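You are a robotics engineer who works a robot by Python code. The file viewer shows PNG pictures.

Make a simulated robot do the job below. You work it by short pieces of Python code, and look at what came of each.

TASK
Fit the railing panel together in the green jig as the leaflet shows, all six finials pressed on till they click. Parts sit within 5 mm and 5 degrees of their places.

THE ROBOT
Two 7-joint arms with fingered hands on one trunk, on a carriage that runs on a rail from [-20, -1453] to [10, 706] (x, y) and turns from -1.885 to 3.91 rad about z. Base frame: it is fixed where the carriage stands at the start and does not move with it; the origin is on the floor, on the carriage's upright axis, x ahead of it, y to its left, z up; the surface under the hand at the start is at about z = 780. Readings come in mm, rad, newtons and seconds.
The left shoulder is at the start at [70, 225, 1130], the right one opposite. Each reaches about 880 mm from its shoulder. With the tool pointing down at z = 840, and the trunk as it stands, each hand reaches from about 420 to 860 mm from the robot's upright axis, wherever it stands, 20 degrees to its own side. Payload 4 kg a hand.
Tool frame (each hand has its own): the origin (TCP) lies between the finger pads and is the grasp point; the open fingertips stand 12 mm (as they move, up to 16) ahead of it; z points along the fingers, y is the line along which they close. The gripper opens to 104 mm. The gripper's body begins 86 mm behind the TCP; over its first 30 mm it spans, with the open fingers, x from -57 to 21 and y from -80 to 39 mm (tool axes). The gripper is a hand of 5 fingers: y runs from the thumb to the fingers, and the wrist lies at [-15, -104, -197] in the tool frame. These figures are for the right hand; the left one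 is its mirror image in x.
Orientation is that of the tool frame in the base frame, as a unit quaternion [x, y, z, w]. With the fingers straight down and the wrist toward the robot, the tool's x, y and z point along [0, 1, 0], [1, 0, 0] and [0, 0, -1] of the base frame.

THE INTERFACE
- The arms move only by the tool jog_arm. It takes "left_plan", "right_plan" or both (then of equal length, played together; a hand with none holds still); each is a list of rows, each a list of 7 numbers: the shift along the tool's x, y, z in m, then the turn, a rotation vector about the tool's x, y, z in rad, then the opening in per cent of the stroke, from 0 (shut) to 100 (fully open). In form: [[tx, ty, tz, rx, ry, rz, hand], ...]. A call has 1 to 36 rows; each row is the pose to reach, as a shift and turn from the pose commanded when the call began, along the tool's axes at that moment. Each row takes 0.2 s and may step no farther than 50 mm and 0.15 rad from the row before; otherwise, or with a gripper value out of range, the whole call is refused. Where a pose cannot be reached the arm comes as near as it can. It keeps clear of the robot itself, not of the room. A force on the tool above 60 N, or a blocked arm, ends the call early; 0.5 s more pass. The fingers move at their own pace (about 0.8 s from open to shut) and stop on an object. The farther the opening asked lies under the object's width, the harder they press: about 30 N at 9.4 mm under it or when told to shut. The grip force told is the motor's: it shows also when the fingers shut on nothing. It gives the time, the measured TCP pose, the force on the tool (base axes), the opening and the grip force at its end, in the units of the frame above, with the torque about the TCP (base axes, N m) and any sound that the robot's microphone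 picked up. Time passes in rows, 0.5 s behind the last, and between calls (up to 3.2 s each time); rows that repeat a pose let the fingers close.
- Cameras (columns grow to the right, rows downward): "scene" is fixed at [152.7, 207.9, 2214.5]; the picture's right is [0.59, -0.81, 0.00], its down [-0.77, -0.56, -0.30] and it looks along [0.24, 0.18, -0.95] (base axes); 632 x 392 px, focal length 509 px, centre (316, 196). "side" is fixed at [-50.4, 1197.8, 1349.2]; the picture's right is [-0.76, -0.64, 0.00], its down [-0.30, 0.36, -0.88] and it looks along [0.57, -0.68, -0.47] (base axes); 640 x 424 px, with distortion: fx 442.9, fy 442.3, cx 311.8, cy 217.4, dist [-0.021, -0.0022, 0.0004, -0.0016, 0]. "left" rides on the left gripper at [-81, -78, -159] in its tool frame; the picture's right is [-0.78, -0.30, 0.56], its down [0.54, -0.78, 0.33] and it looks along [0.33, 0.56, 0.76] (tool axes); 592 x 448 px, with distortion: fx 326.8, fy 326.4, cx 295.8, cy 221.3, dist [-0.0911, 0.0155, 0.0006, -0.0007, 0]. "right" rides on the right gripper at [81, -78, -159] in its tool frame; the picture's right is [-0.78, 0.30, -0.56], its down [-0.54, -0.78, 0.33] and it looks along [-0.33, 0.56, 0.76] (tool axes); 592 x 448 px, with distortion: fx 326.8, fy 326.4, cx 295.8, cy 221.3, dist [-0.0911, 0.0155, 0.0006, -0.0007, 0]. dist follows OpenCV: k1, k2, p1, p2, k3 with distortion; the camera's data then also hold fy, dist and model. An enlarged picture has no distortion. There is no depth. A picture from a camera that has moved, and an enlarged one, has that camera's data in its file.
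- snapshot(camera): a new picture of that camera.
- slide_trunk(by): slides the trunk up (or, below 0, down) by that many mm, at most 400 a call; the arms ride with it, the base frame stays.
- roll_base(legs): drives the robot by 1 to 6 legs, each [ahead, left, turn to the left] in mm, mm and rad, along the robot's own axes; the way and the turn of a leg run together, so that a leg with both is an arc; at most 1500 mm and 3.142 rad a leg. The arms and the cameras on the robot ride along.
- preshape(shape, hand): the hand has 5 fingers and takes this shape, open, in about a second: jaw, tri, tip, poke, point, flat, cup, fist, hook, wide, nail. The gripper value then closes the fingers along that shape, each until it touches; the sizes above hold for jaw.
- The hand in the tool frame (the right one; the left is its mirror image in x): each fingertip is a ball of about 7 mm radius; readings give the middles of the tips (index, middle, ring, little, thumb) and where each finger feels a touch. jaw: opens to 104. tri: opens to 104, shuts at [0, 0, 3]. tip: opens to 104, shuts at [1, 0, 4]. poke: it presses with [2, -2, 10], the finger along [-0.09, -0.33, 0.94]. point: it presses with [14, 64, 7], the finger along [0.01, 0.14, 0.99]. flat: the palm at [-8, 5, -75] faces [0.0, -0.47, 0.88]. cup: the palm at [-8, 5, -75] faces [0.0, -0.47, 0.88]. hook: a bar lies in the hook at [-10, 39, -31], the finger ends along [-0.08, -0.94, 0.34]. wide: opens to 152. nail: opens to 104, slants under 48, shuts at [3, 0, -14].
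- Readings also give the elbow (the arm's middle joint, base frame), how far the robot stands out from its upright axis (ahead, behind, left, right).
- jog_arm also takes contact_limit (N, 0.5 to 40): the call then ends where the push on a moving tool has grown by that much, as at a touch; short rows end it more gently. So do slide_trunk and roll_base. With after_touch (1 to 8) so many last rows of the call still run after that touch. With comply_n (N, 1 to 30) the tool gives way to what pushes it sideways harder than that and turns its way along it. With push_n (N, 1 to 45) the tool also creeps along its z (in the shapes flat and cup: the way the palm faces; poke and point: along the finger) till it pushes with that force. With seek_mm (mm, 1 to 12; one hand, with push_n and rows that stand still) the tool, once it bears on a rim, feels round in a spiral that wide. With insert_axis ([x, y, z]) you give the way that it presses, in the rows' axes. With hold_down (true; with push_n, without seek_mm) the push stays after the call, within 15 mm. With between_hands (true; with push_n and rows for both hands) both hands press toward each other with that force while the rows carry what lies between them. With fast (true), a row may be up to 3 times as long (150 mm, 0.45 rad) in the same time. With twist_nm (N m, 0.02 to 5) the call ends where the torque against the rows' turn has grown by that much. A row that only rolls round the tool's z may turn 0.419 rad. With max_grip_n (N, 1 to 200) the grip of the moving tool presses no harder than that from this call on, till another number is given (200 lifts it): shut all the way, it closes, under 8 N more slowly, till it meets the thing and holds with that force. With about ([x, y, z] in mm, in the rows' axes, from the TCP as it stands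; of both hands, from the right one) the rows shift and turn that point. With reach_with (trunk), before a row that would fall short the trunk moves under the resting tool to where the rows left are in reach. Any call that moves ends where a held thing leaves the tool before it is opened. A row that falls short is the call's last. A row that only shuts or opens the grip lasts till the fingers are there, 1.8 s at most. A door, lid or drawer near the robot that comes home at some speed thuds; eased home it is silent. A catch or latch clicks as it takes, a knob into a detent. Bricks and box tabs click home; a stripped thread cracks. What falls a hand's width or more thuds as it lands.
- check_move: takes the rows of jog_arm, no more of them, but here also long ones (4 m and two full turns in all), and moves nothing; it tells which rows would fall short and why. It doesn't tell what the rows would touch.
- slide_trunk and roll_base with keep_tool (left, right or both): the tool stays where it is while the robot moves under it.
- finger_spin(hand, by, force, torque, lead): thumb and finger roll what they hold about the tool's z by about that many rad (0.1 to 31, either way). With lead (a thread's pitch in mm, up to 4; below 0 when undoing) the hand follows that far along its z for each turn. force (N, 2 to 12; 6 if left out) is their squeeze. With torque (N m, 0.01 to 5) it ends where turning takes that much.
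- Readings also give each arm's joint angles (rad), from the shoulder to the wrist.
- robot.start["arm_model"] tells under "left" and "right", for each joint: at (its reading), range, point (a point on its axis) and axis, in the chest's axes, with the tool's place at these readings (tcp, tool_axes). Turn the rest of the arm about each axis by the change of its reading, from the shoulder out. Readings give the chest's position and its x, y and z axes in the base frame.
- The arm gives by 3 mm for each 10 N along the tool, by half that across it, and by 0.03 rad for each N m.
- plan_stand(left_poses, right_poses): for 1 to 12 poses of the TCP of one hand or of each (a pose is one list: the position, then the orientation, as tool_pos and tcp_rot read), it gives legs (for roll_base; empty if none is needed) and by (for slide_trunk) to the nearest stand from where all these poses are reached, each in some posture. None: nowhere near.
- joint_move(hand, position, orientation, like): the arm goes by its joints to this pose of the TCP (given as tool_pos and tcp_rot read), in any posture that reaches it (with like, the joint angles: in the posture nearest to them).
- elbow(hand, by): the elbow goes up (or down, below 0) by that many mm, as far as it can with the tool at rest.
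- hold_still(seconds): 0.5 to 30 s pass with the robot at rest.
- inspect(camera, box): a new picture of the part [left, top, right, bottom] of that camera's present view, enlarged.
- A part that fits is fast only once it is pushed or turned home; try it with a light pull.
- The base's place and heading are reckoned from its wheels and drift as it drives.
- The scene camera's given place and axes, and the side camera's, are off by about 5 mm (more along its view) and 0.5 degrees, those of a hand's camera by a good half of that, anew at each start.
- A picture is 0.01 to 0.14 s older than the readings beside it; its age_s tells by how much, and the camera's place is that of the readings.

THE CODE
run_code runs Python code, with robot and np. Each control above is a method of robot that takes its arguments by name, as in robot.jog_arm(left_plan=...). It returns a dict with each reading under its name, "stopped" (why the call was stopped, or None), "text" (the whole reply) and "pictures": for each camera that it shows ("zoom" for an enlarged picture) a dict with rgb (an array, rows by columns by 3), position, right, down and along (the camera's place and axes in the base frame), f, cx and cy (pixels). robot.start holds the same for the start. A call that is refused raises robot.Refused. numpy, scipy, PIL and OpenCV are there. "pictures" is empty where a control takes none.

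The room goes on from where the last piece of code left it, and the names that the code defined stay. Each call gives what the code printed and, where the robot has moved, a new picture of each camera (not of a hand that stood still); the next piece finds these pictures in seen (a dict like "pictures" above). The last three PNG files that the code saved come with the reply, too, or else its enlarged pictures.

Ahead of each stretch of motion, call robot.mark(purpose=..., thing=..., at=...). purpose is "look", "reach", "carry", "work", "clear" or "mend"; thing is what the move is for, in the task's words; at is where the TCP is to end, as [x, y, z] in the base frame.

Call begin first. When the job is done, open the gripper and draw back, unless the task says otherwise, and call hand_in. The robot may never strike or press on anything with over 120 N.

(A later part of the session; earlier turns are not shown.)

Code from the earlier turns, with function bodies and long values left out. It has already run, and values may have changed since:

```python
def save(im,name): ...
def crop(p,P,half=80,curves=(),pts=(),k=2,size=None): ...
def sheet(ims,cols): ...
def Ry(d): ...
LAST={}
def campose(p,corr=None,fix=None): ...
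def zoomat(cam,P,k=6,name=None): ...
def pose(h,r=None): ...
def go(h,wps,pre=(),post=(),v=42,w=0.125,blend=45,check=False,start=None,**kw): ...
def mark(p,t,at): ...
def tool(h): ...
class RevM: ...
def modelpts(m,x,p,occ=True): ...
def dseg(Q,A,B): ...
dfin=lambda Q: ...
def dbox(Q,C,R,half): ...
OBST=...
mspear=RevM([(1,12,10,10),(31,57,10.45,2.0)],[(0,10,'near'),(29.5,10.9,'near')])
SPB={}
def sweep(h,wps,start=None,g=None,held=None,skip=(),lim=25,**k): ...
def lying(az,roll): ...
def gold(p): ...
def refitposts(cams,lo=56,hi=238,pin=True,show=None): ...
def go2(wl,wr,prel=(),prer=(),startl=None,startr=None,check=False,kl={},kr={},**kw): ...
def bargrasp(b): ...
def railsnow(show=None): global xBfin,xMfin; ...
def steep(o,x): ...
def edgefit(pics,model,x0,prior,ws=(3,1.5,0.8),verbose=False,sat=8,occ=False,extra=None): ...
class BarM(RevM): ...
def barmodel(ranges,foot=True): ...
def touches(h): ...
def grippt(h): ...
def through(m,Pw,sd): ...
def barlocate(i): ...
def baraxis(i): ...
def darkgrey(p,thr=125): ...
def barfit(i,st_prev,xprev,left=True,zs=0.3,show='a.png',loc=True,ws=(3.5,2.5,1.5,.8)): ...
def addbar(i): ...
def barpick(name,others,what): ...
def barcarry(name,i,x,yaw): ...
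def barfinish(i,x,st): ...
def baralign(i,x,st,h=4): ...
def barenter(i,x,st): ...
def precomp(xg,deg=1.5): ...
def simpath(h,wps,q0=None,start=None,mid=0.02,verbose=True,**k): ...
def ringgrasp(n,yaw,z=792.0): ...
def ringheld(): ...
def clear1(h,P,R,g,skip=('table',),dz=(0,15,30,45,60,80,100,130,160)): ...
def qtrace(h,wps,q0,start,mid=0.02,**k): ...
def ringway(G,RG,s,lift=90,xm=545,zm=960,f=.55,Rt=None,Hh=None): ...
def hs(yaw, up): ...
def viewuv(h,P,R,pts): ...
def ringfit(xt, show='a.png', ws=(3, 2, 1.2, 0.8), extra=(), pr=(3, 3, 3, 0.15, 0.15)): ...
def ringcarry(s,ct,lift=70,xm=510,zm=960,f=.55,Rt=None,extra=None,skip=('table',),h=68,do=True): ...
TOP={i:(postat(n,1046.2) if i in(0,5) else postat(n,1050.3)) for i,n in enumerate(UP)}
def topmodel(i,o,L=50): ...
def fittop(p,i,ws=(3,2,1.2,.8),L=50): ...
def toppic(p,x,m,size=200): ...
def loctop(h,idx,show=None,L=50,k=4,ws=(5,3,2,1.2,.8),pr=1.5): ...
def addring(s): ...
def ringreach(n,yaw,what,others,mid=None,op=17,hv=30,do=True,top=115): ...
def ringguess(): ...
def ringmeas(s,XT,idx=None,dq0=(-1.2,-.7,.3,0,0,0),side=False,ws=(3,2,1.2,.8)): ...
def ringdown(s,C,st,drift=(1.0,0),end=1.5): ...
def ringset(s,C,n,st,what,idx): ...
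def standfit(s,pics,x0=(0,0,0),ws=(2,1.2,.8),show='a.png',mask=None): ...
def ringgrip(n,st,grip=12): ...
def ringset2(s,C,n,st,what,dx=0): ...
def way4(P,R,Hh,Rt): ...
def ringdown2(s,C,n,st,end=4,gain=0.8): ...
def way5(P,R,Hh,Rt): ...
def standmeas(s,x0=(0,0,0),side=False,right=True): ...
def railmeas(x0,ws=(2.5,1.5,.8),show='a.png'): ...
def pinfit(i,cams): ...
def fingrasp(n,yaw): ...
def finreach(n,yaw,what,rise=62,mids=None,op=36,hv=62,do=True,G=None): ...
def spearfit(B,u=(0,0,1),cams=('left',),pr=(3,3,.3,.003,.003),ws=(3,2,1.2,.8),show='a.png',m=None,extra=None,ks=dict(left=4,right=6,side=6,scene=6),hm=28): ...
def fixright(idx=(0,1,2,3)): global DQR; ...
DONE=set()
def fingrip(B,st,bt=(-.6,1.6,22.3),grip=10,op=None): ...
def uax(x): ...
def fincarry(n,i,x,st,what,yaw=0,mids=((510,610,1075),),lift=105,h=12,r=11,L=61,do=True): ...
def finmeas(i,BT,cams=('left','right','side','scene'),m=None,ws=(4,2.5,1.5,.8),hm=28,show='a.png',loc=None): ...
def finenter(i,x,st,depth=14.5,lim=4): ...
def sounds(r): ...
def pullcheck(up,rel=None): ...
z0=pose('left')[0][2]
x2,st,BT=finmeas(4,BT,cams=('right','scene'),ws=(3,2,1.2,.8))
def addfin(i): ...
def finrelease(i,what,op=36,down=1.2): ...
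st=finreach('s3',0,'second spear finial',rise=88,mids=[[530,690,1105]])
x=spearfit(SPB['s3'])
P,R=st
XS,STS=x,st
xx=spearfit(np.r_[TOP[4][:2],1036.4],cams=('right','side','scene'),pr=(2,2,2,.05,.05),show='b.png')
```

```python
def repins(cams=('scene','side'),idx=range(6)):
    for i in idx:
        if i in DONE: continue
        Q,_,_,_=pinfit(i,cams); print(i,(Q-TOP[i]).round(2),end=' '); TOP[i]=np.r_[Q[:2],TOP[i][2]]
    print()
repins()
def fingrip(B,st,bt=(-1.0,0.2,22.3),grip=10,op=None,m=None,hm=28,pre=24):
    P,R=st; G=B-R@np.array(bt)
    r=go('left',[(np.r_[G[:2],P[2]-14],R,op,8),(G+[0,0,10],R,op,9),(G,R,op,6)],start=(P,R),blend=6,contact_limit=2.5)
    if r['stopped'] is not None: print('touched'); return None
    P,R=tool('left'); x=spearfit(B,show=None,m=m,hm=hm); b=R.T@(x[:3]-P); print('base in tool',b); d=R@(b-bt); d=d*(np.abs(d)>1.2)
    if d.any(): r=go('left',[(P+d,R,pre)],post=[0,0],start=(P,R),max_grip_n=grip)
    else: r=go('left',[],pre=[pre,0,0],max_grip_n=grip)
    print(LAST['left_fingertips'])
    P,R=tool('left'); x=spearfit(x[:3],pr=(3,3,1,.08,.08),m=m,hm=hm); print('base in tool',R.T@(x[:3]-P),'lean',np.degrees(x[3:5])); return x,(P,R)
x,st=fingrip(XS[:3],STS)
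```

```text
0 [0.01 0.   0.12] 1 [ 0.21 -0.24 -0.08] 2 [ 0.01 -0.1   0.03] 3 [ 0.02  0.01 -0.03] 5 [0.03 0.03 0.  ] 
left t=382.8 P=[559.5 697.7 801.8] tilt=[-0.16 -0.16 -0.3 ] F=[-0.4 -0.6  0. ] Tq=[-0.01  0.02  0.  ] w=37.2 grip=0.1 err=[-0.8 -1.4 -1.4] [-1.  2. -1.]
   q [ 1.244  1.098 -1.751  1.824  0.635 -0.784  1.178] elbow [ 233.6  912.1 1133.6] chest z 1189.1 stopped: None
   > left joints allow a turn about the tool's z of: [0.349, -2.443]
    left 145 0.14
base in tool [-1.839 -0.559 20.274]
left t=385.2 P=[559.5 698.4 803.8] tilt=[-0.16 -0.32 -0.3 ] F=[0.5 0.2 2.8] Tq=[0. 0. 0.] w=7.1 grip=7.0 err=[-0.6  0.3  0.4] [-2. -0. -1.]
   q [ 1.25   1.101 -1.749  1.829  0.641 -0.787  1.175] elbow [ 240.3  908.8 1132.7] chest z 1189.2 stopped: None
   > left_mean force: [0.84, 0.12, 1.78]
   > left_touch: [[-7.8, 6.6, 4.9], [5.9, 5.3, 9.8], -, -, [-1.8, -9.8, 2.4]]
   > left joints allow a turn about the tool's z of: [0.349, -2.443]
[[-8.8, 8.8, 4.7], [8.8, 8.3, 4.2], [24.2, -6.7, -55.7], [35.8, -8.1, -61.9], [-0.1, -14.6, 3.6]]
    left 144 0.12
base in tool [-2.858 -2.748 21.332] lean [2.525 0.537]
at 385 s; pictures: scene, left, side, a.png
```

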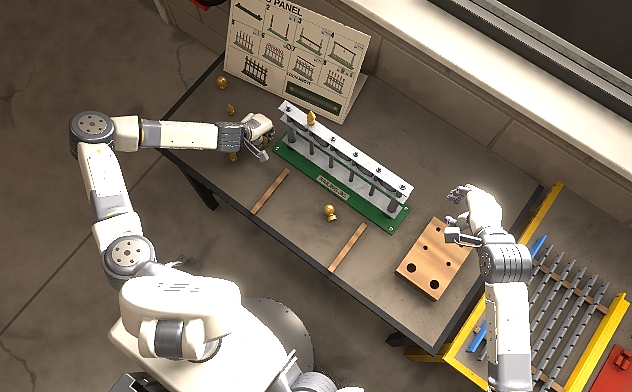

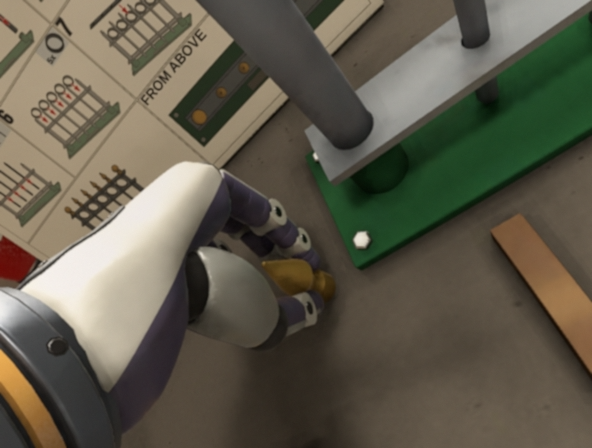

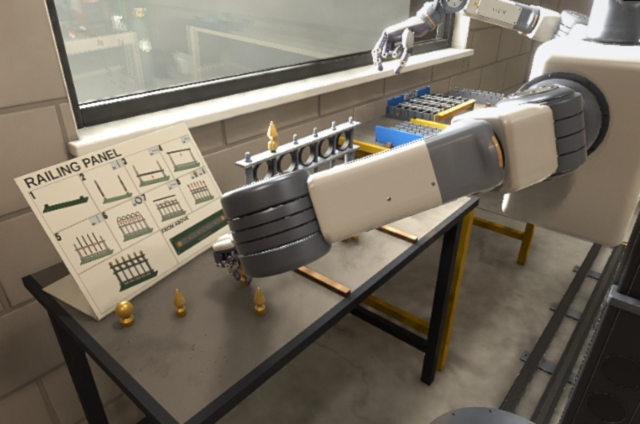

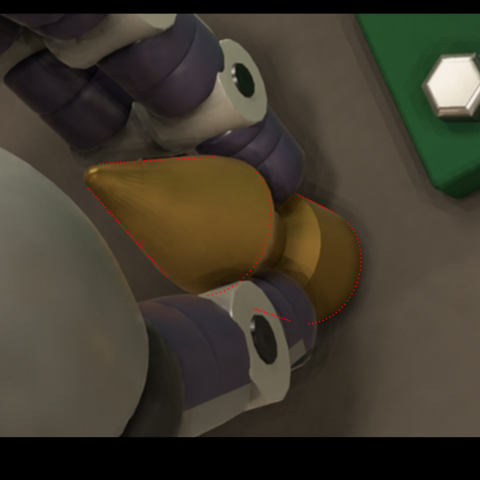

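```python
BT=fincarry('s3',3,x,st,'second spear finial',yaw=-3,mids=([510,640,1010],[528,510,1100]),lift=90)
x,st,BT=finmeas(3,BT,cams=('right','scene'),ws=(4,2.5,1.5,.8))
```

```text
18 rows; clearances: {'railB': (32.9, 0, [-9, 34, -38, 10]), 'plate': (16.9, 0, [-3, -2, 14, 11]), 'railM': (16.4, 6, [-9, 34, -38, 10]), 'postL': (30.9, 6, [-9, 34, -38, 10]), 'railT': (15.1, 6, [-8, 26, -86, 15]), 'ring5': (39.9, 7, [-9, 34, -38, 10]), 'fin4': (34.7, 10, [-9, 34, -38, 10]), 'pick3': (8.9, 17, [-3, -2, 14, 11])}
min margin 0.29 [   1.71    0.61   -1.48    1.82    1.08   -1.43    1.17    0.58  362.06  795.3  1230.69  488.57  504.06 1275.56]
18 rows: every row is in reach
left fingertips at the last pose, as now bent (base frame): [[612.0, 476.0, 1079.0], [612.0, 494.0, 1079.0], [595.0, 511.0, 1138.0], [594.0, 522.0, 1144.0], [590.0, 486.0, 1079.0]]
left t=389.1 P=[ 603.1  483.6 1082.3] tilt=[ 0.49 -2.43 -2.98] F=[ 0.5 -0.2  0.8] Tq=[ 0.    0.04 -0.01] w=6.5 grip=6.7 err=[ 1.3 -1.1 -1.4] [2. 7. 0.]
   q [ 1.74   0.607 -1.527  1.81   1.103 -1.405  1.18 ] elbow [ 360.   796.7 1238.1] chest z 1189.6 stopped: None
   > left_touch: [[-8.8, 6.7, 2.8], [5.1, 3.2, 8.3], -, -, [-3.0, -10.5, 0.9]]
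   > left joints allow a turn about the tool's z of: [2.793, -2.443]
[[-10.1, 9.7, 4.2], [8.8, 6.3, 3.2], [25.9, -3.7, -65.2], [36.4, -4.6, -69.3], [-0.4, -13.2, 3.4]]
  locate right dq [ 0.2  0.3 -0.2 -0.7  0.2 -0.3] rms 0.25 n 4
  fixright [-0.3 -0.7 -0.5 -1.5  1.  -1.8] rms 0.47 7
    right 128 0.24    scene 80 0.19
base [ 601.82  480.27 1060.45] off pin [ 1.84 -1.81 10.23] lean [-1.69 -1.29] in tool [-3.8 -2.  22.6]
at 389 s; pictures: scene, left, side, a.png
```

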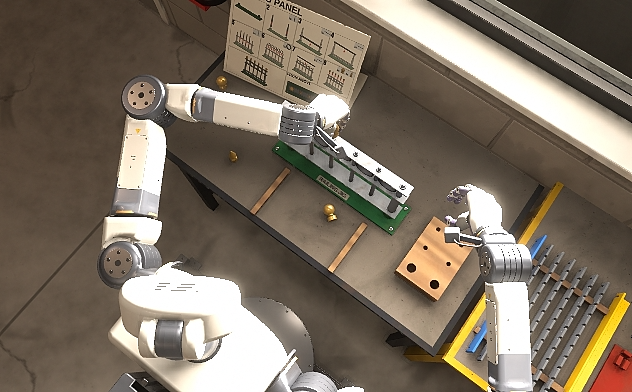

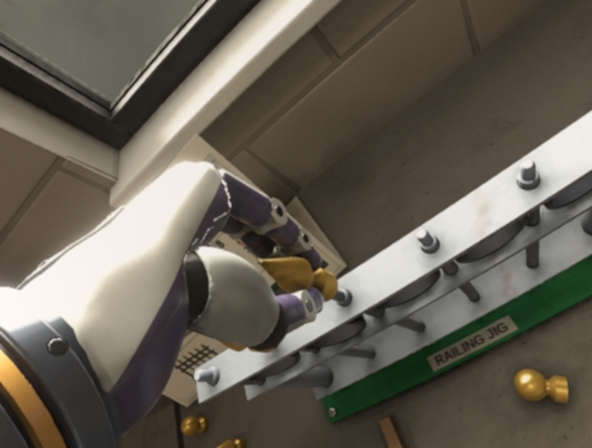

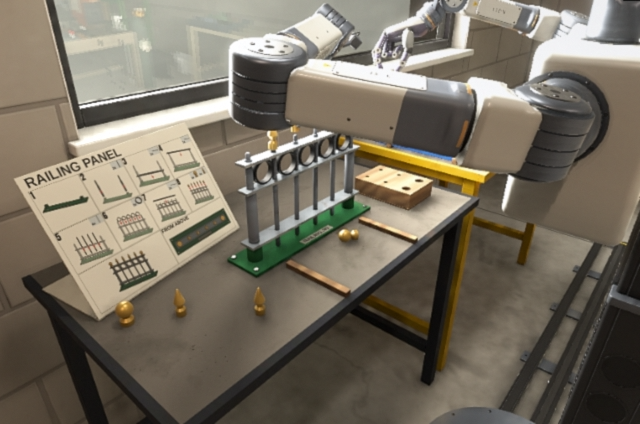

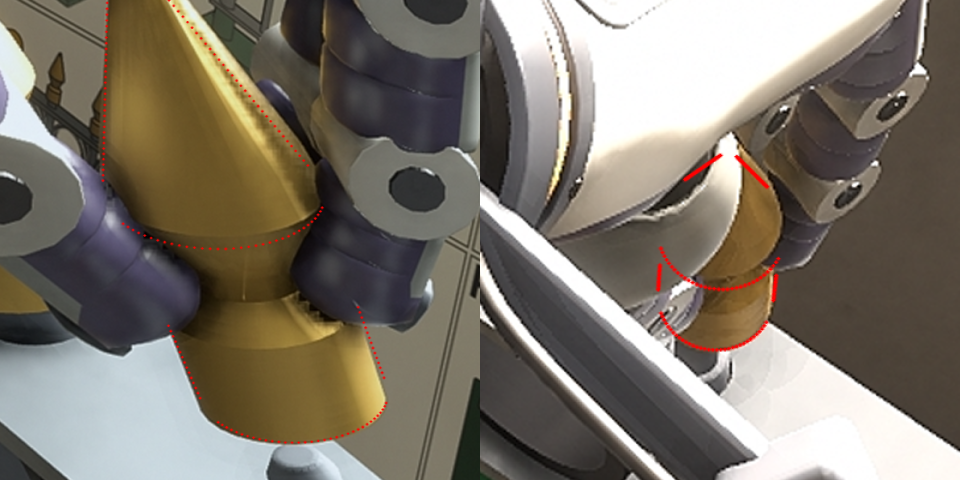

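```python
def finmeas(i,BT,cams=('right','side','scene'),m=None,ws=(3,2,1.2,.8),hm=28,show='a.png',fr=None):
    bt,ut=BT; m=m or mspear
    if 'right' in cams: fixright(fr if fr is not None else [j for j in range(6) if j<i and j not in DONE][:4])
    P,R=tool('left'); xl=spearfit(P+R@bt,R@ut,cams=('left',),pr=(3,3,.8,.08,.08),ws=(3,2,1.2,.8),m=m,hm=hm,show=None); pl=zoomat('left',xl[:3]+uax(xl)*hm,k=4)
    pp=[zoomat(c,xl[:3]+uax(xl)*hm*.7,k=6) for c in cams]; pp=[p for p in pp if p is not None]
    x=edgefit([gold(p) for p in pp],m,xl,[3,3,3,.004,.004],ws=ws,verbose=True)
    if show: save(sheet([crop(p,y[:3]+uax(y)*hm*.7,int(40*p['f']/np.linalg.norm(y[:3]-p['position'])),[modelpts(m,y,p,False)],size=440) for p,y in [(pl,xl)]+[(p,x) for p in pp]],len(pp)+1),show)
    print('left only off',(xl[:3]-TOP[i]).round(2),np.degrees(xl[3:5]).round(2))
    print('base',x[:3].round(2),'off pin',(x[:3]-TOP[i]).round(2),'lean',np.degrees(x[3:5]).round(2),'in tool',(R.T@(x[:3]-P)).round(1)); return x,(P,R),(R.T@(xl[:3]-P),R.T@uax(xl))
x,st,BT=finmeas(3,(BT[0],np.array([0,.04,-1])))
```

```text
left 139 0.16
    right 103 0.26    side 44 0.13    scene 80 0.29
left only off [ 0.91 -2.38 11.06] [3.05 2.93]
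base [ 601.05  480.71 1059.75] off pin [ 1.07 -1.37  9.53] lean [2.04 2.95] in tool [-3.5 -2.8 23.3]
at 389 s; pictures: a.png
```

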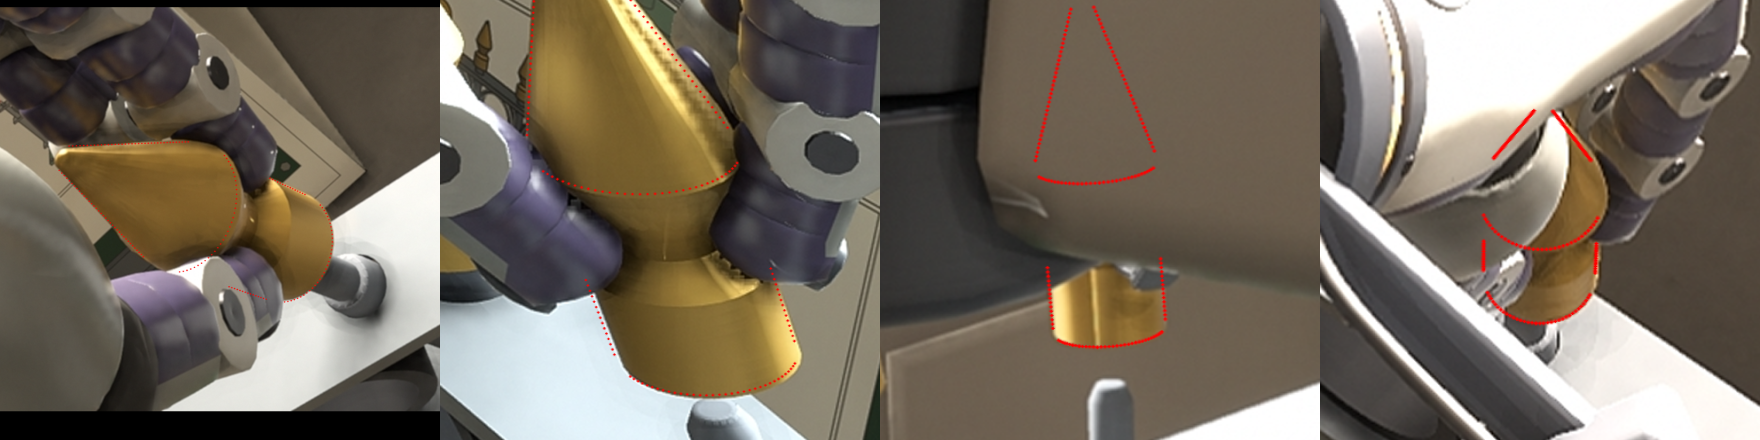

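```python
class Joint:
    def __init__(s,m,ol): s.m,s.ol=m,ol
    def __call__(s,x,o):
        y=x[:5].copy()
        if np.linalg.norm(o-s.ol)<20: y[:3]+=x[5:8]
        out=s.m(y,o); s._t=s.m._t; return out
def occl(o,P,h='left',pad=1.0):
    Ph,Rh=pose(h); t=np.array(LAST[h+'_fingertips']); C=[]
    for k,dv in((0,(0,11,-17)),(1,(0,11,-17)),(4,(0,-12,-20))):
        for s_ in np.linspace(0,1.5,9): C.append(np.r_[t[k]+np.array(dv)*s_,6.5+2.5*s_])
    C.append([0,-40,-52,17]); C.append([0,-38,-68,17]); C=np.array(C); Cc=Ph+C[:,:3]@Rh.T; v=o-P; v/=np.linalg.norm(v,axis=1)[:,None]; w=Cc[None]-P[:,None]; a=np.einsum('ijk,ik->ij',w,v)
    return ~((a>-2)&(np.linalg.norm(w-a[...,None]*v[:,None],axis=2)<C[:,3]+pad)).any(1)
class Occ:
    def __init__(s,m): s.m=m; s.c={}
    def __call__(s,x,o):
        P,N,U=s.m(x,o); s._t=s.m._t; k=tuple(o.round())
        if k not in s.c: s.c[k]=occl(o,P)
        return P,N,U&s.c[k]
mspear2=RevM([(1,12,10,10),(22.5,28,6.5,9.9),(31,57,10.45,2.0)],[(0,10,'near'),(13,10,'near'),(29.5,10.9,'near')])
def finmeas(i,BT,cams=('right','side','scene'),m=None,hm=28,show='a.png',fr=None,x0=None,ws=(3,2)):
    bt,ut=BT; m=m or mspear2
    if 'right' in cams: fixright(fr if fr is not None else [j for j in range(6) if j<i and j not in DONE][:4])
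    P,R=tool('left'); u=R@ut; x=np.r_[P+R@bt,u[:2]/u[2],0,0,0] if x0 is None else np.r_[x0[:5],0,0,0]
    pp=[zoomat('left',x[:3]+u*hm,k=4)]+[zoomat(c,x[:3]+u*hm*.7,k=6) for c in cams]; pp=[p for p in pp if p is not None]; J=Occ(Joint(m,campose(pp[0])[0]))
    x=edgefit([gold(p) for p in pp],J,x,[3,3,3,.08,.08,1,1,1],ws=ws)
    x=edgefit(pp,J,x,[3,3,3,.08,.08,1,1,1],ws=(1.5,1,.7),sat=4,verbose=True)
    if show: save(sheet([crop(p,x[:3]+uax(x)*hm*.7,int(40*p['f']/np.linalg.norm(x[:3]-p['position'])),[modelpts(J,x,p,False)],size=440) for p in pp],len(pp)),show)
    print('base',x[:3].round(2),'off pin',(x[:3]-TOP[i]).round(2),'lean',np.degrees(x[3:5]).round(2),'left cam off',x[5:].round(1),'in tool',(R.T@(x[:3]-P)).round(1)); return x[:5],(P,R),(R.T@(x[:3]-P),R.T@uax(x))
x,st,BT=finmeas(3,BT,x0=np.r_[x[:3],0,.02])
```

```text
left 171 0.15    right 154 0.16    side 78 0.11    scene 101 0.19
base [ 601.27  480.32 1059.62] off pin [ 1.29 -1.76  9.39] lean [1.95 2.26] left cam off [-1.7 -1.9  4.6] in tool [-3.8 -2.6 23.4]
at 389 s; pictures: a.png
```

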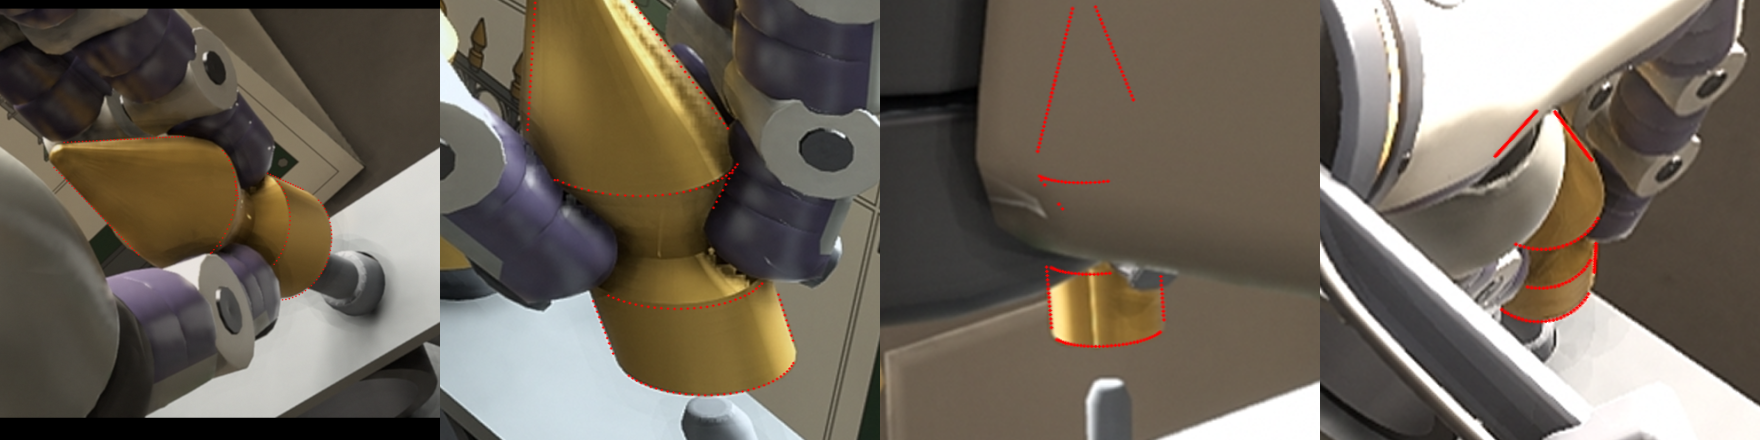

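```python
def finpress(i,what,cmd=11,lim=20,grip=14):
    P,R=tool('left'); mark('work',what,P-[0,0,3])
    r=go('left',[(P-[0,0,cmd],R,0,2.0)],start=(P,R),contact_limit=lim,max_grip_n=grip); print('SOUND',sounds(r)); return r
z0=pose('left')[0][2]; r=finenter(3,x,st); sunk=x[2]-(z0-pose('left')[0][2])-TOP[3][2]; print('base below pin top',sunk,sounds(r))
if sunk<-8: r=finpress(3,'second spear finial')
```

```text
left t=392.5 P=[ 600.9  485.9 1061.2] tilt=[ 2.6  -4.38 -2.9 ] F=[0.3 0.5 3.1] Tq=[-0.01  0.01 -0.02] w=5.9 grip=9.7 err=[-0.1  1.2  1.8] [-4. -2.  2.]
   q [ 1.707  0.609 -1.559  1.852  1.014 -1.403  1.22 ] elbow [ 362.5  795.1 1230.1] chest z 1189.6 stopped: None
   > left_touch: [[-7.8, 7.2, 2.0], [5.1, 4.1, 7.4], -, -, [-1.9, -9.0, 1.4]]
   > left joints allow a turn about the tool's z of: [3.491, -2.269]
base below pin top -11.706959690217218 []
left t=394.7 P=[ 600.5  484.  1058.1] tilt=[ 2.51 -5.11 -2.9 ] F=[-0.4  0.7 17.1] Tq=[ 0.02 -0.01  0.  ] w=5.4 grip=13.8 err=[-0.5 -2.1  8.1] [ -2. -14.   1.]
   q [ 1.698  0.611 -1.56   1.857  0.995 -1.4    1.229] elbow [ 363.6  795.7 1225.7] chest z 1189.7 stopped: None
   > left_touch: [[-7.7, 6.6, 4.6], [5.1, 3.0, 10.1], -, -, [-1.4, -8.4, 4.2]]
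   > left joints allow a turn about the tool's z of: [3.491, -2.269]
SOUND []
at 395 s; pictures: scene, left, side
```

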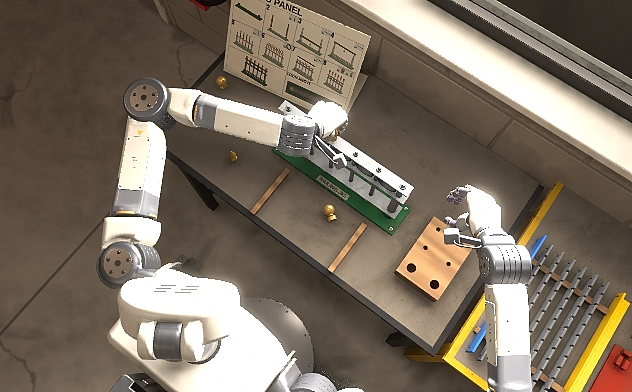

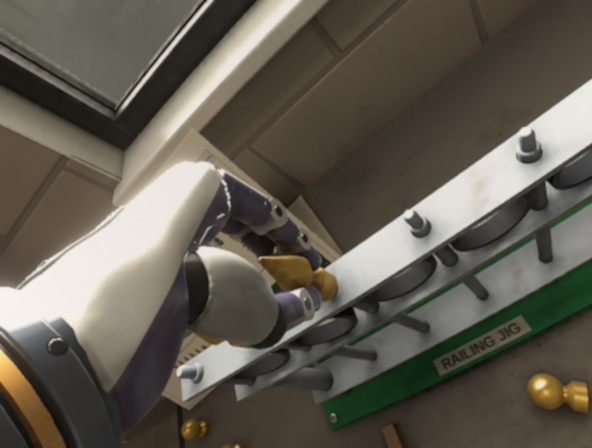

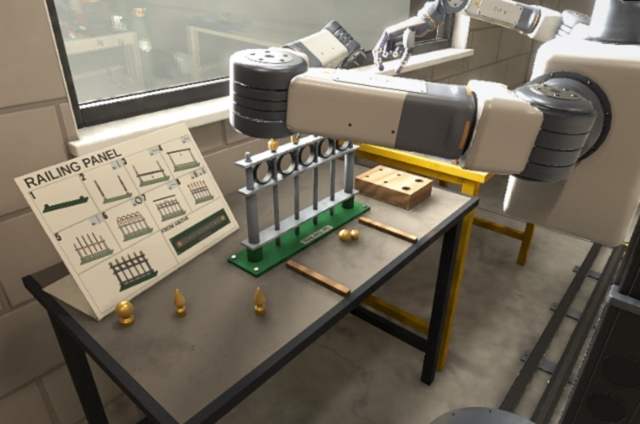

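```python
r=finpress(3,'second spear finial',cmd=6,lim=13,grip=18); print(LAST['left_fingertips'])
```

```text
left t=396.3 P=[ 600.9  485.3 1058.9] tilt=[ 2.35 -5.75 -2.89] F=[ 0.3  1.  26.6] Tq=[-0.02 -0.06  0.01] w=6.1 grip=17.7 err=[0.5 0.  6. ] [ -2. -13.  -1.]
   q [ 1.712  0.611 -1.58   1.859  0.993 -1.382  1.241] elbow [ 359.7  797.6 1227. ] chest z 1188.5 stopped: None
   > left_touch: [[-7.6, 6.9, 4.9], [4.8, 2.8, 10.2], -, -, [-1.3, -7.9, 3.3]]
   > left joints allow a turn about the tool's z of: [3.491, -2.269]
SOUND []
[[-8.2, 9.6, 3.6], [9.3, 5.5, 2.5], [25.9, -3.7, -65.2], [36.4, -4.6, -69.3], [0.5, -11.1, 1.8]]
at 396 s; pictures: scene, side
```

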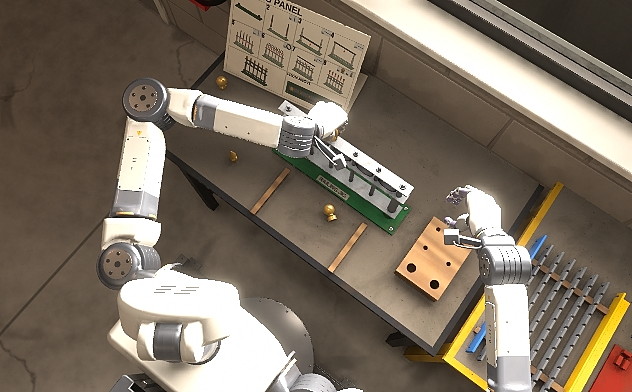

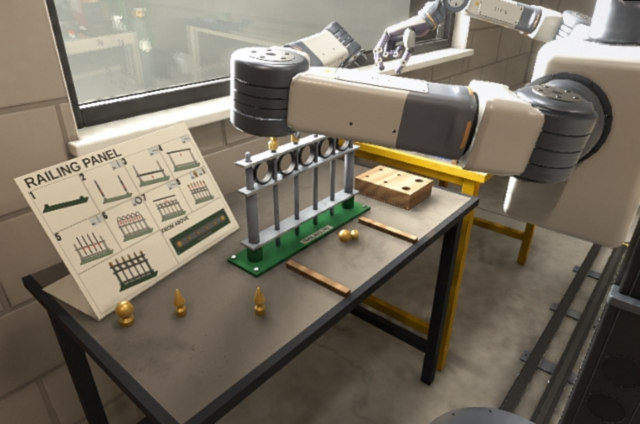

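```python
x,st,BT2=finmeas(3,BT,x0=np.r_[TOP[3][:2],1037.5,0,0],ws=(2,1.5))
z=zoomat('side',[600,515,1045],k=6); save(crop(z,[600,515,1045],140,size=840),'b.png')
```

```text
Traceback (most recent call last):
  File "code41", line 47, in modelpts
    o=campose(p)[0]; P,n,u=m(x,o); return P[u&vismask(o,None,P)] if occ else P[u]
                                              ~~~~~~~^^^^^^^^^^
  File "code41", line 25, in vismask
    return occl(o,P,_cc[k])
  File "code179", line 8, in occl
    Ph,Rh=pose(h); t=np.array(LAST[h+'_fingertips']); C=[]
          ~~~~^^^
  File "code18", line 50, in pose
    return Rf@np.array(r[h+'_tool_pos'],float)+tf,Rf@Rot.from_quat(r[h+'_tcp_rot']).as_matrix()
                         ~^~~~~~~~~~~~
TypeError: can only concatenate list (not "str") to list
at 396 s; pictures: 1643_zoom.png
```

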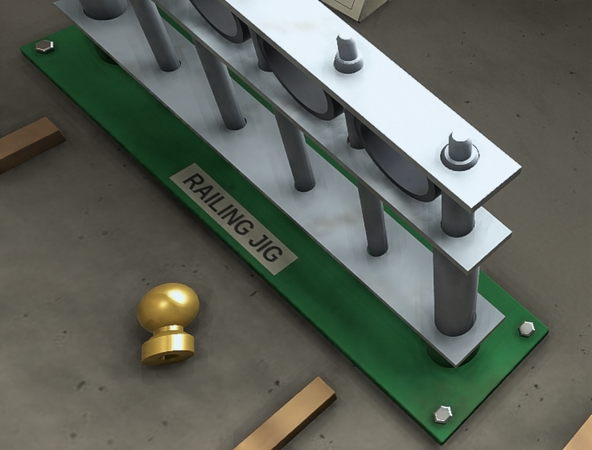

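```python
fingvis=occl
def occl(o,P,caps):
    vis=np.ones(len(P),bool)
    for A,B,r in caps:
        for s in np.linspace(0,1,max(2,int(np.linalg.norm(B-A)/(r*.5))+1)):
            C=A+(B-A)*s; d=P-o; L=np.linalg.norm(d,axis=1); d=d/L[:,None]; t=np.clip(d@(C-o),0,L)
            vis&=np.linalg.norm(o+d*t[:,None]-C,axis=1)>r
    return vis
class Occ:
    def __init__(s,m): s.m=m; s.c={}
    def __call__(s,x,o):
        P,N,U=s.m(x,o); s._t=s.m._t; k=tuple(o.round())
        if k not in s.c: s.c[k]=fingvis(o,P)
        return P,N,U&s.c[k]
x,st,BT2=finmeas(3,BT,x0=np.r_[TOP[3][:2],1037.5,0,0],ws=(2,1.5))
z=zoomat('side',[600,515,1045],k=6); save(crop(z,[600,515,1045],140,size=840),'b.png')
```

```text
locate right dq [ 0.1  0.5 -0.3 -1.3 -0.2  0. ] rms 0.28 n 4
  fixright [-0.4 -0.2 -0.6 -2.1  0.6 -1.1] rms 0.44 7
    left 156 0.17    right 162 0.17    side 70 0.13    scene 86 0.17
base [ 600.66  481.91 1036.41] off pin [  0.68  -0.16 -13.82] lean [0.69 0.08] left cam off [-2.5 -1.   2.1] in tool [-4.5 -1.9 21.3]
at 396 s; pictures: a.png, b.png
```

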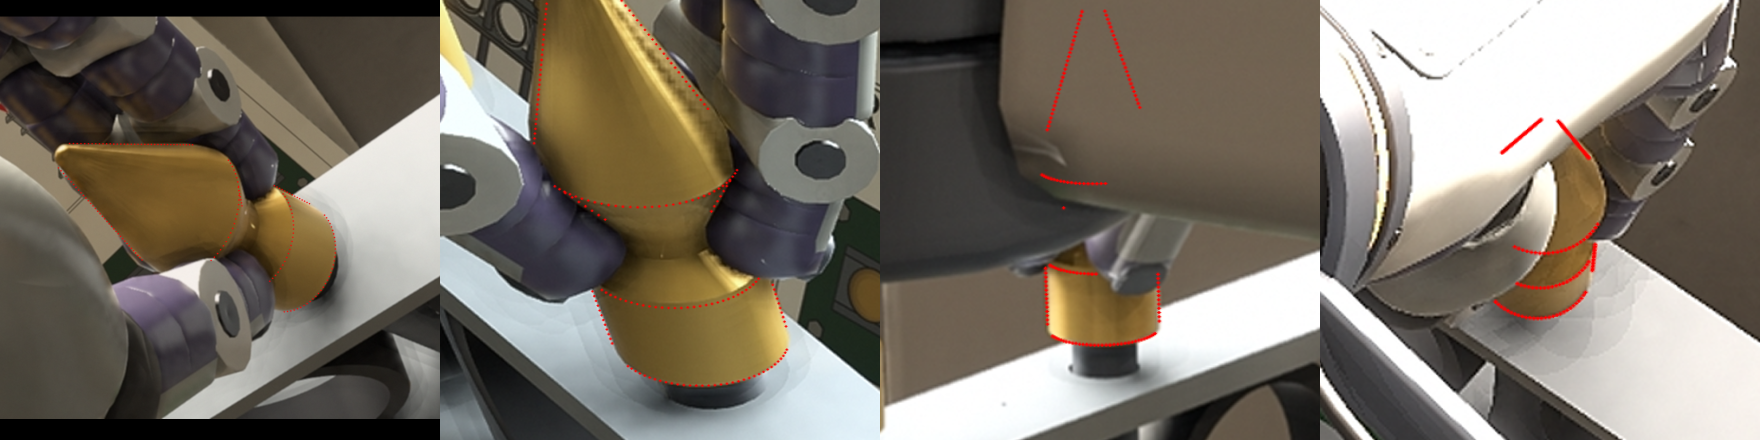

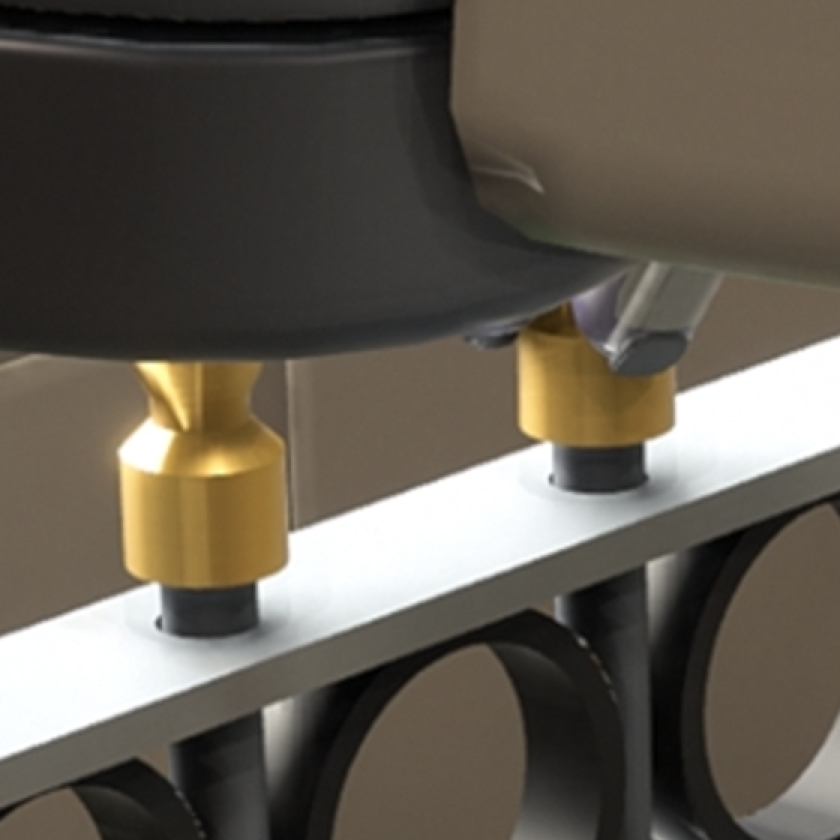

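```python
z0=pose('left')[0][2]; r=pullcheck(19.5); print('rose',pose('left')[0][2]-z0)
x2,st,BT2=finmeas(3,BT,x0=np.r_[TOP[3][:2],1038.5,0,0],ws=(3,2,1.5))
z=zoomat('side',[600,515,1045],k=6); save(crop(z,[600,515,1045],140,size=840),'b.png')
```

```text
left t=398.8 P=[ 602.2  485.5 1060.2] tilt=[ 2.67 -4.46 -2.97] F=[-0.6 -0.8 -3.7] Tq=[-0.01 -0.1   0.01] w=4.7 grip=18.0 err=[  1.5  -0.  -17.3] [ 6. 20. -3.]
   q [ 1.719  0.607 -1.571  1.852  1.019 -1.4    1.223] elbow [ 367.3  794.3 1231.6] chest z 1187.5 stopped: None
   > left_mean force: [-0.11, -0.2, -2.57]
   > left_touch: [[-7.6, 7.3, 3.3], [4.8, 2.8, 10.7], -, -, [-0.8, -7.4, -0.3]]
   > left joints allow a turn about the tool's z of: [3.491, -2.443]
mean force [-0.11, -0.2, -2.57] []
rose 1.2999999999999545
  locate right dq [-0.1  0.4 -0.3 -1.2 -0.3  0.5] rms 0.27 n 4
  fixright [-1.6 -0.2 -1.1 -0.8  2.1 -1.5] rms 0.5 7
    left 159 0.17    right 153 0.15    side 71 0.09    scene 91 0.23
base [ 601.16  482.28 1037.17] off pin [  1.18   0.21 -13.06] lean [0.95 0.14] left cam off [-1.5 -1.4  4.2] in tool [-4.9 -2.7 23.1]
at 399 s; pictures: scene, right, side, a.png, b.png
```

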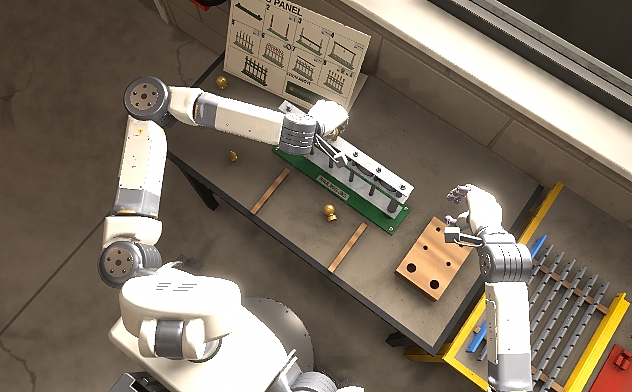

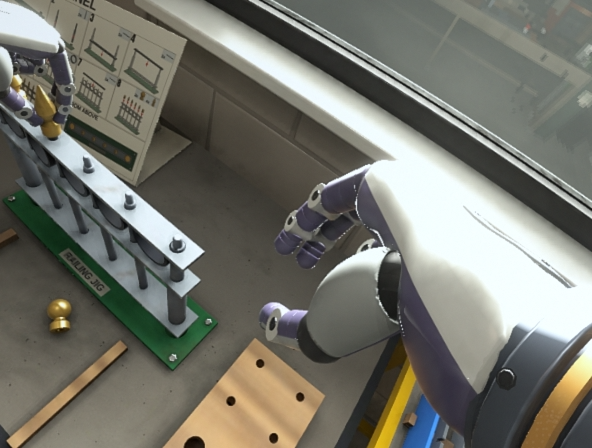

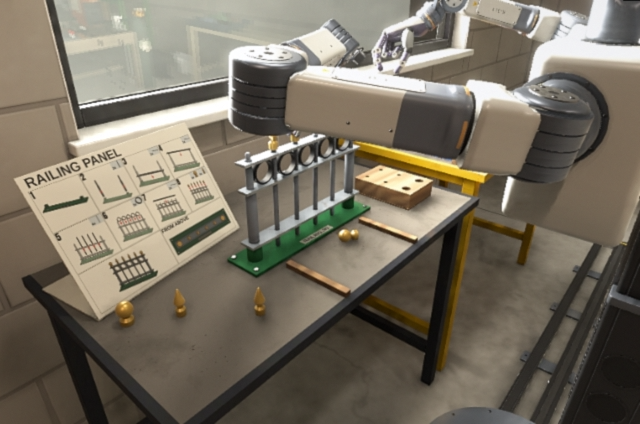

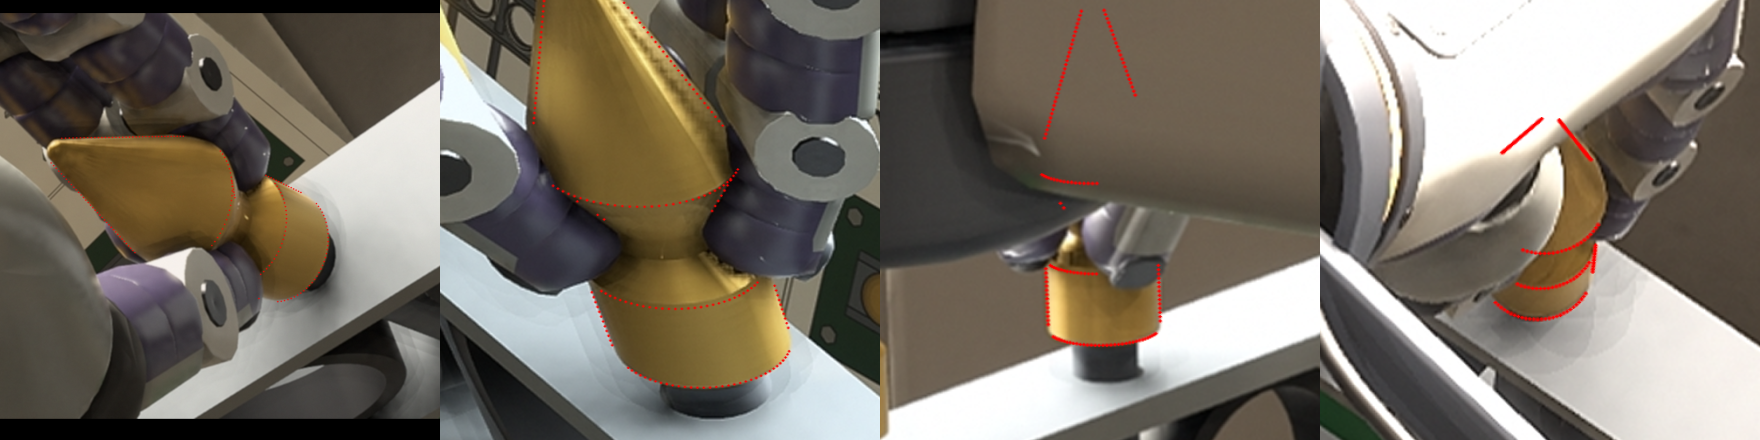

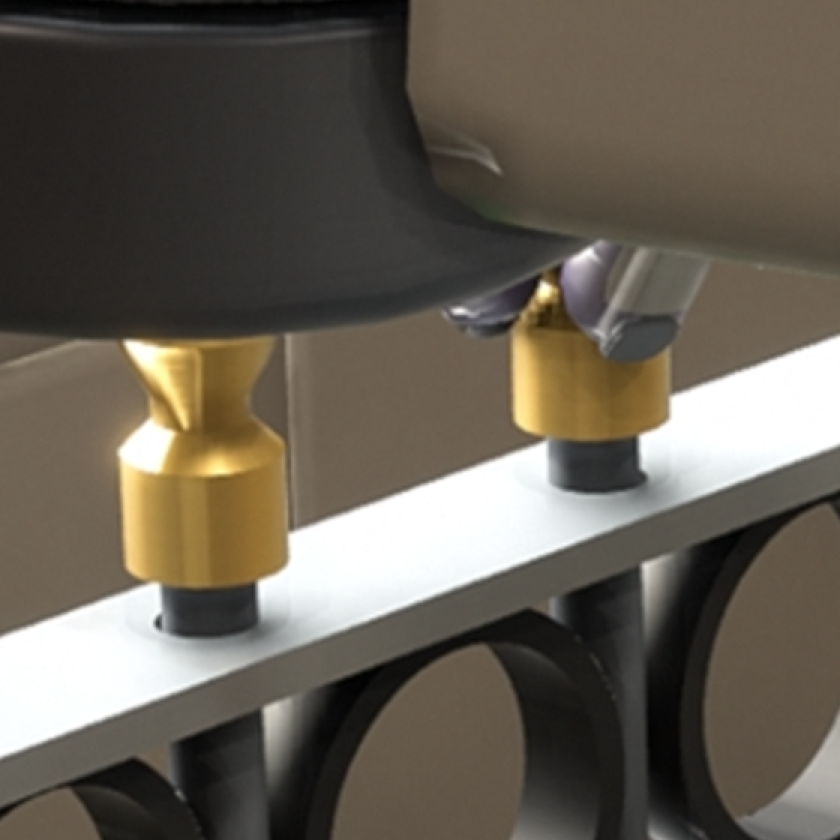

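```python
z0=pose('left')[0][2]; r=pullcheck(5); print('rose',pose('left')[0][2]-z0)
z=zoomat('side',[600,515,1045],k=6); z2=zoomat('side',[600,482,800],k=6); save(sheet([crop(z,[600,515,1045],140,size=700),crop(z2,[600,482,810],140,size=700)],2),'b.png')
```

```text
left t=400.4 P=[ 602.1  486.2 1065.6] tilt=[ 2.67 -4.62 -2.97] F=[ 0.3 -0.8 -2.4] Tq=[-0.02 -0.16  0.02] w=4.6 grip=17.8 err=[-0.2  0.1 -0. ] [ 0. -3. -1.]
   q [ 1.726  0.607 -1.564  1.854  1.026 -1.407  1.22 ] elbow [ 364.1  796.3 1232.5] chest z 1187.5 stopped: None
   > left_mean force: [0.78, -0.14, -2.34]
   > left_touch: [[-9.9, 7.1, 3.0], [3.9, 1.8, 9.7], -, -, [-1.0, -8.0, -1.0]]
   > left joints allow a turn about the tool's z of: [3.491, -2.443]
mean force [0.78, -0.14, -2.34] []
rose 5.399999999999864
at 400 s; pictures: scene, left, side, b.png
```

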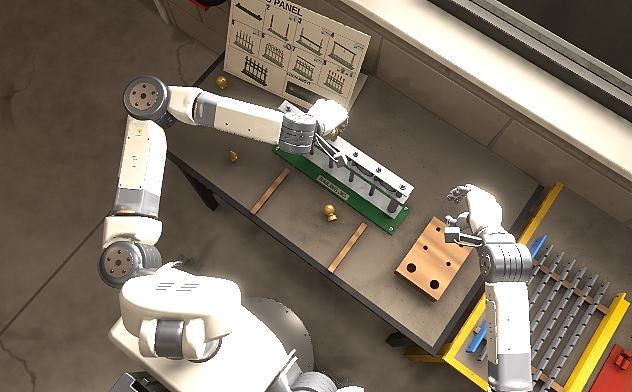

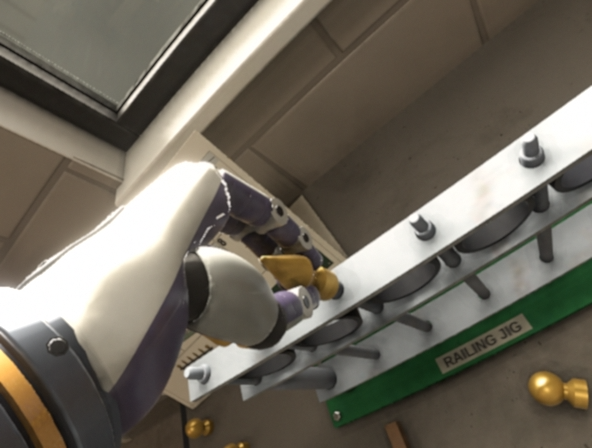

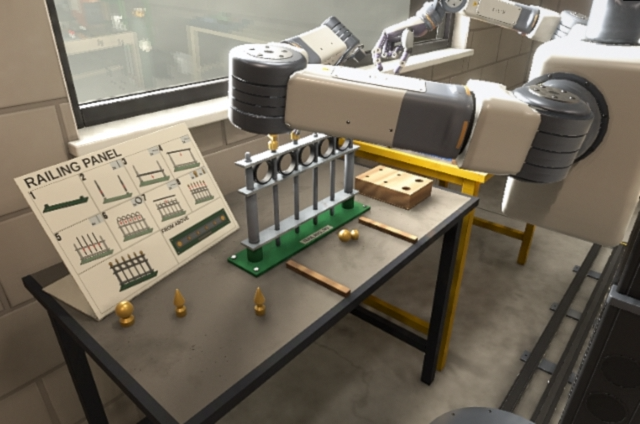

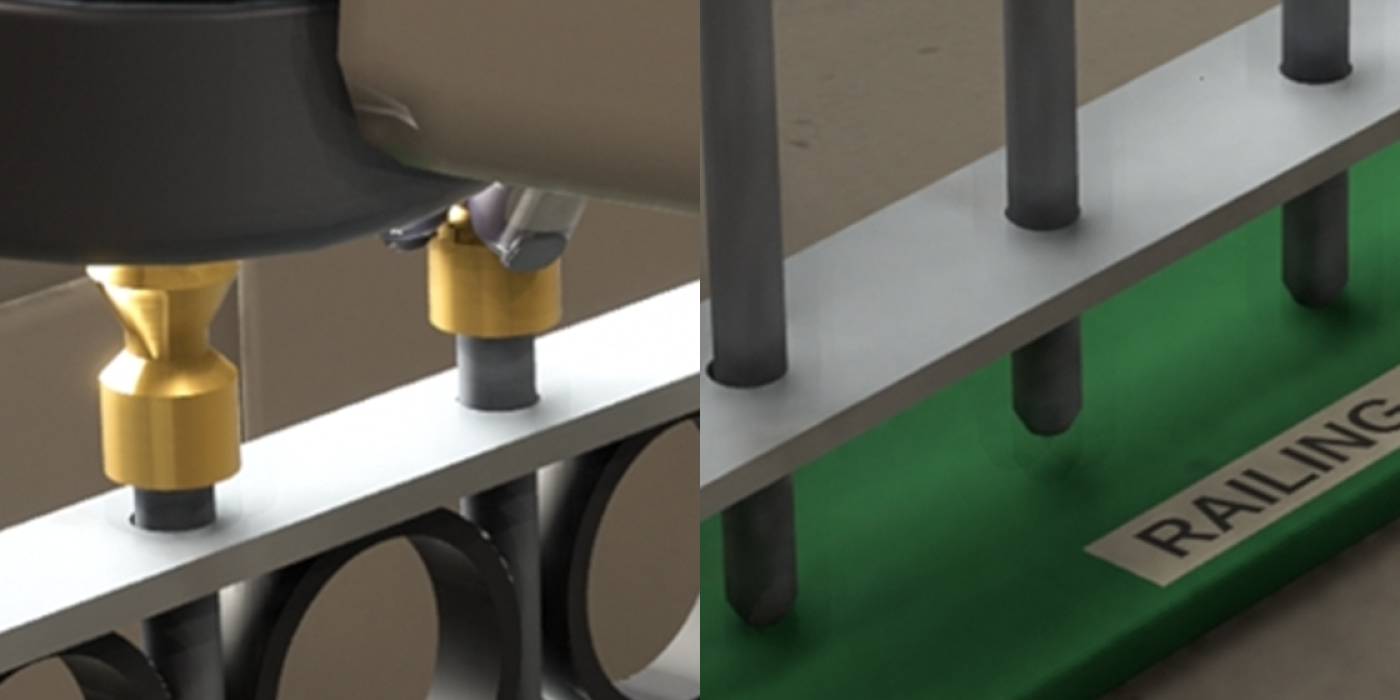

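```python
P,R=tool('left'); B=np.r_[TOP[3][:2],1055.]
D=Ry(-3.5); Pt=B+D@(P-B)+[-0.8,-0.3,0]
r=go('left',[(Pt,D@R,0,1.5)],w=0.015,post=[0,0,0],start=(P,R),max_grip_n=4); print(r.get('left_mean force'),sounds(r),LAST['left_fingertips'])
z=zoomat('side',[600,515,1045],k=6); z2=zoomat('side',[600,482,800],k=6); save(sheet([crop(z,[600,515,1045],140,size=700),crop(z2,[600,482,810],140,size=700)],2),'b.png')
```

```text
left t=402.5 P=[ 600.3  486.7 1065.2] tilt=[ 2.84 -7.87 -2.9 ] F=[ 0.   0.8 -2. ] Tq=[ 0.06  0.03 -0.04] w=5.7 grip=3.7 err=[-0.   0.5 -0.2] [ 2.  2. -1.]
   q [ 1.719  0.621 -1.573  1.901  0.955 -1.403  1.265] elbow [ 358.4  796.4 1229.6] chest z 1187.5 stopped: None
   > left_mean force: [-0.16, 0.04, -2.34]
   > left_touch: [[-7.7, 8.4, -2.0], [4.3, 5.4, -0.8], -, -, [-0.8, -8.0, 3.1]]
   > left joints allow a turn about the tool's z of: [3.665, -2.269]
[-0.16, 0.04, -2.34] [] [[-8.9, 10.6, 5.1], [9.0, 7.4, 2.5], [25.2, -6.2, -63.1], [37.0, -6.4, -69.3], [0.8, -12.0, 2.0]]
at 403 s; pictures: scene, left, side, b.png
```

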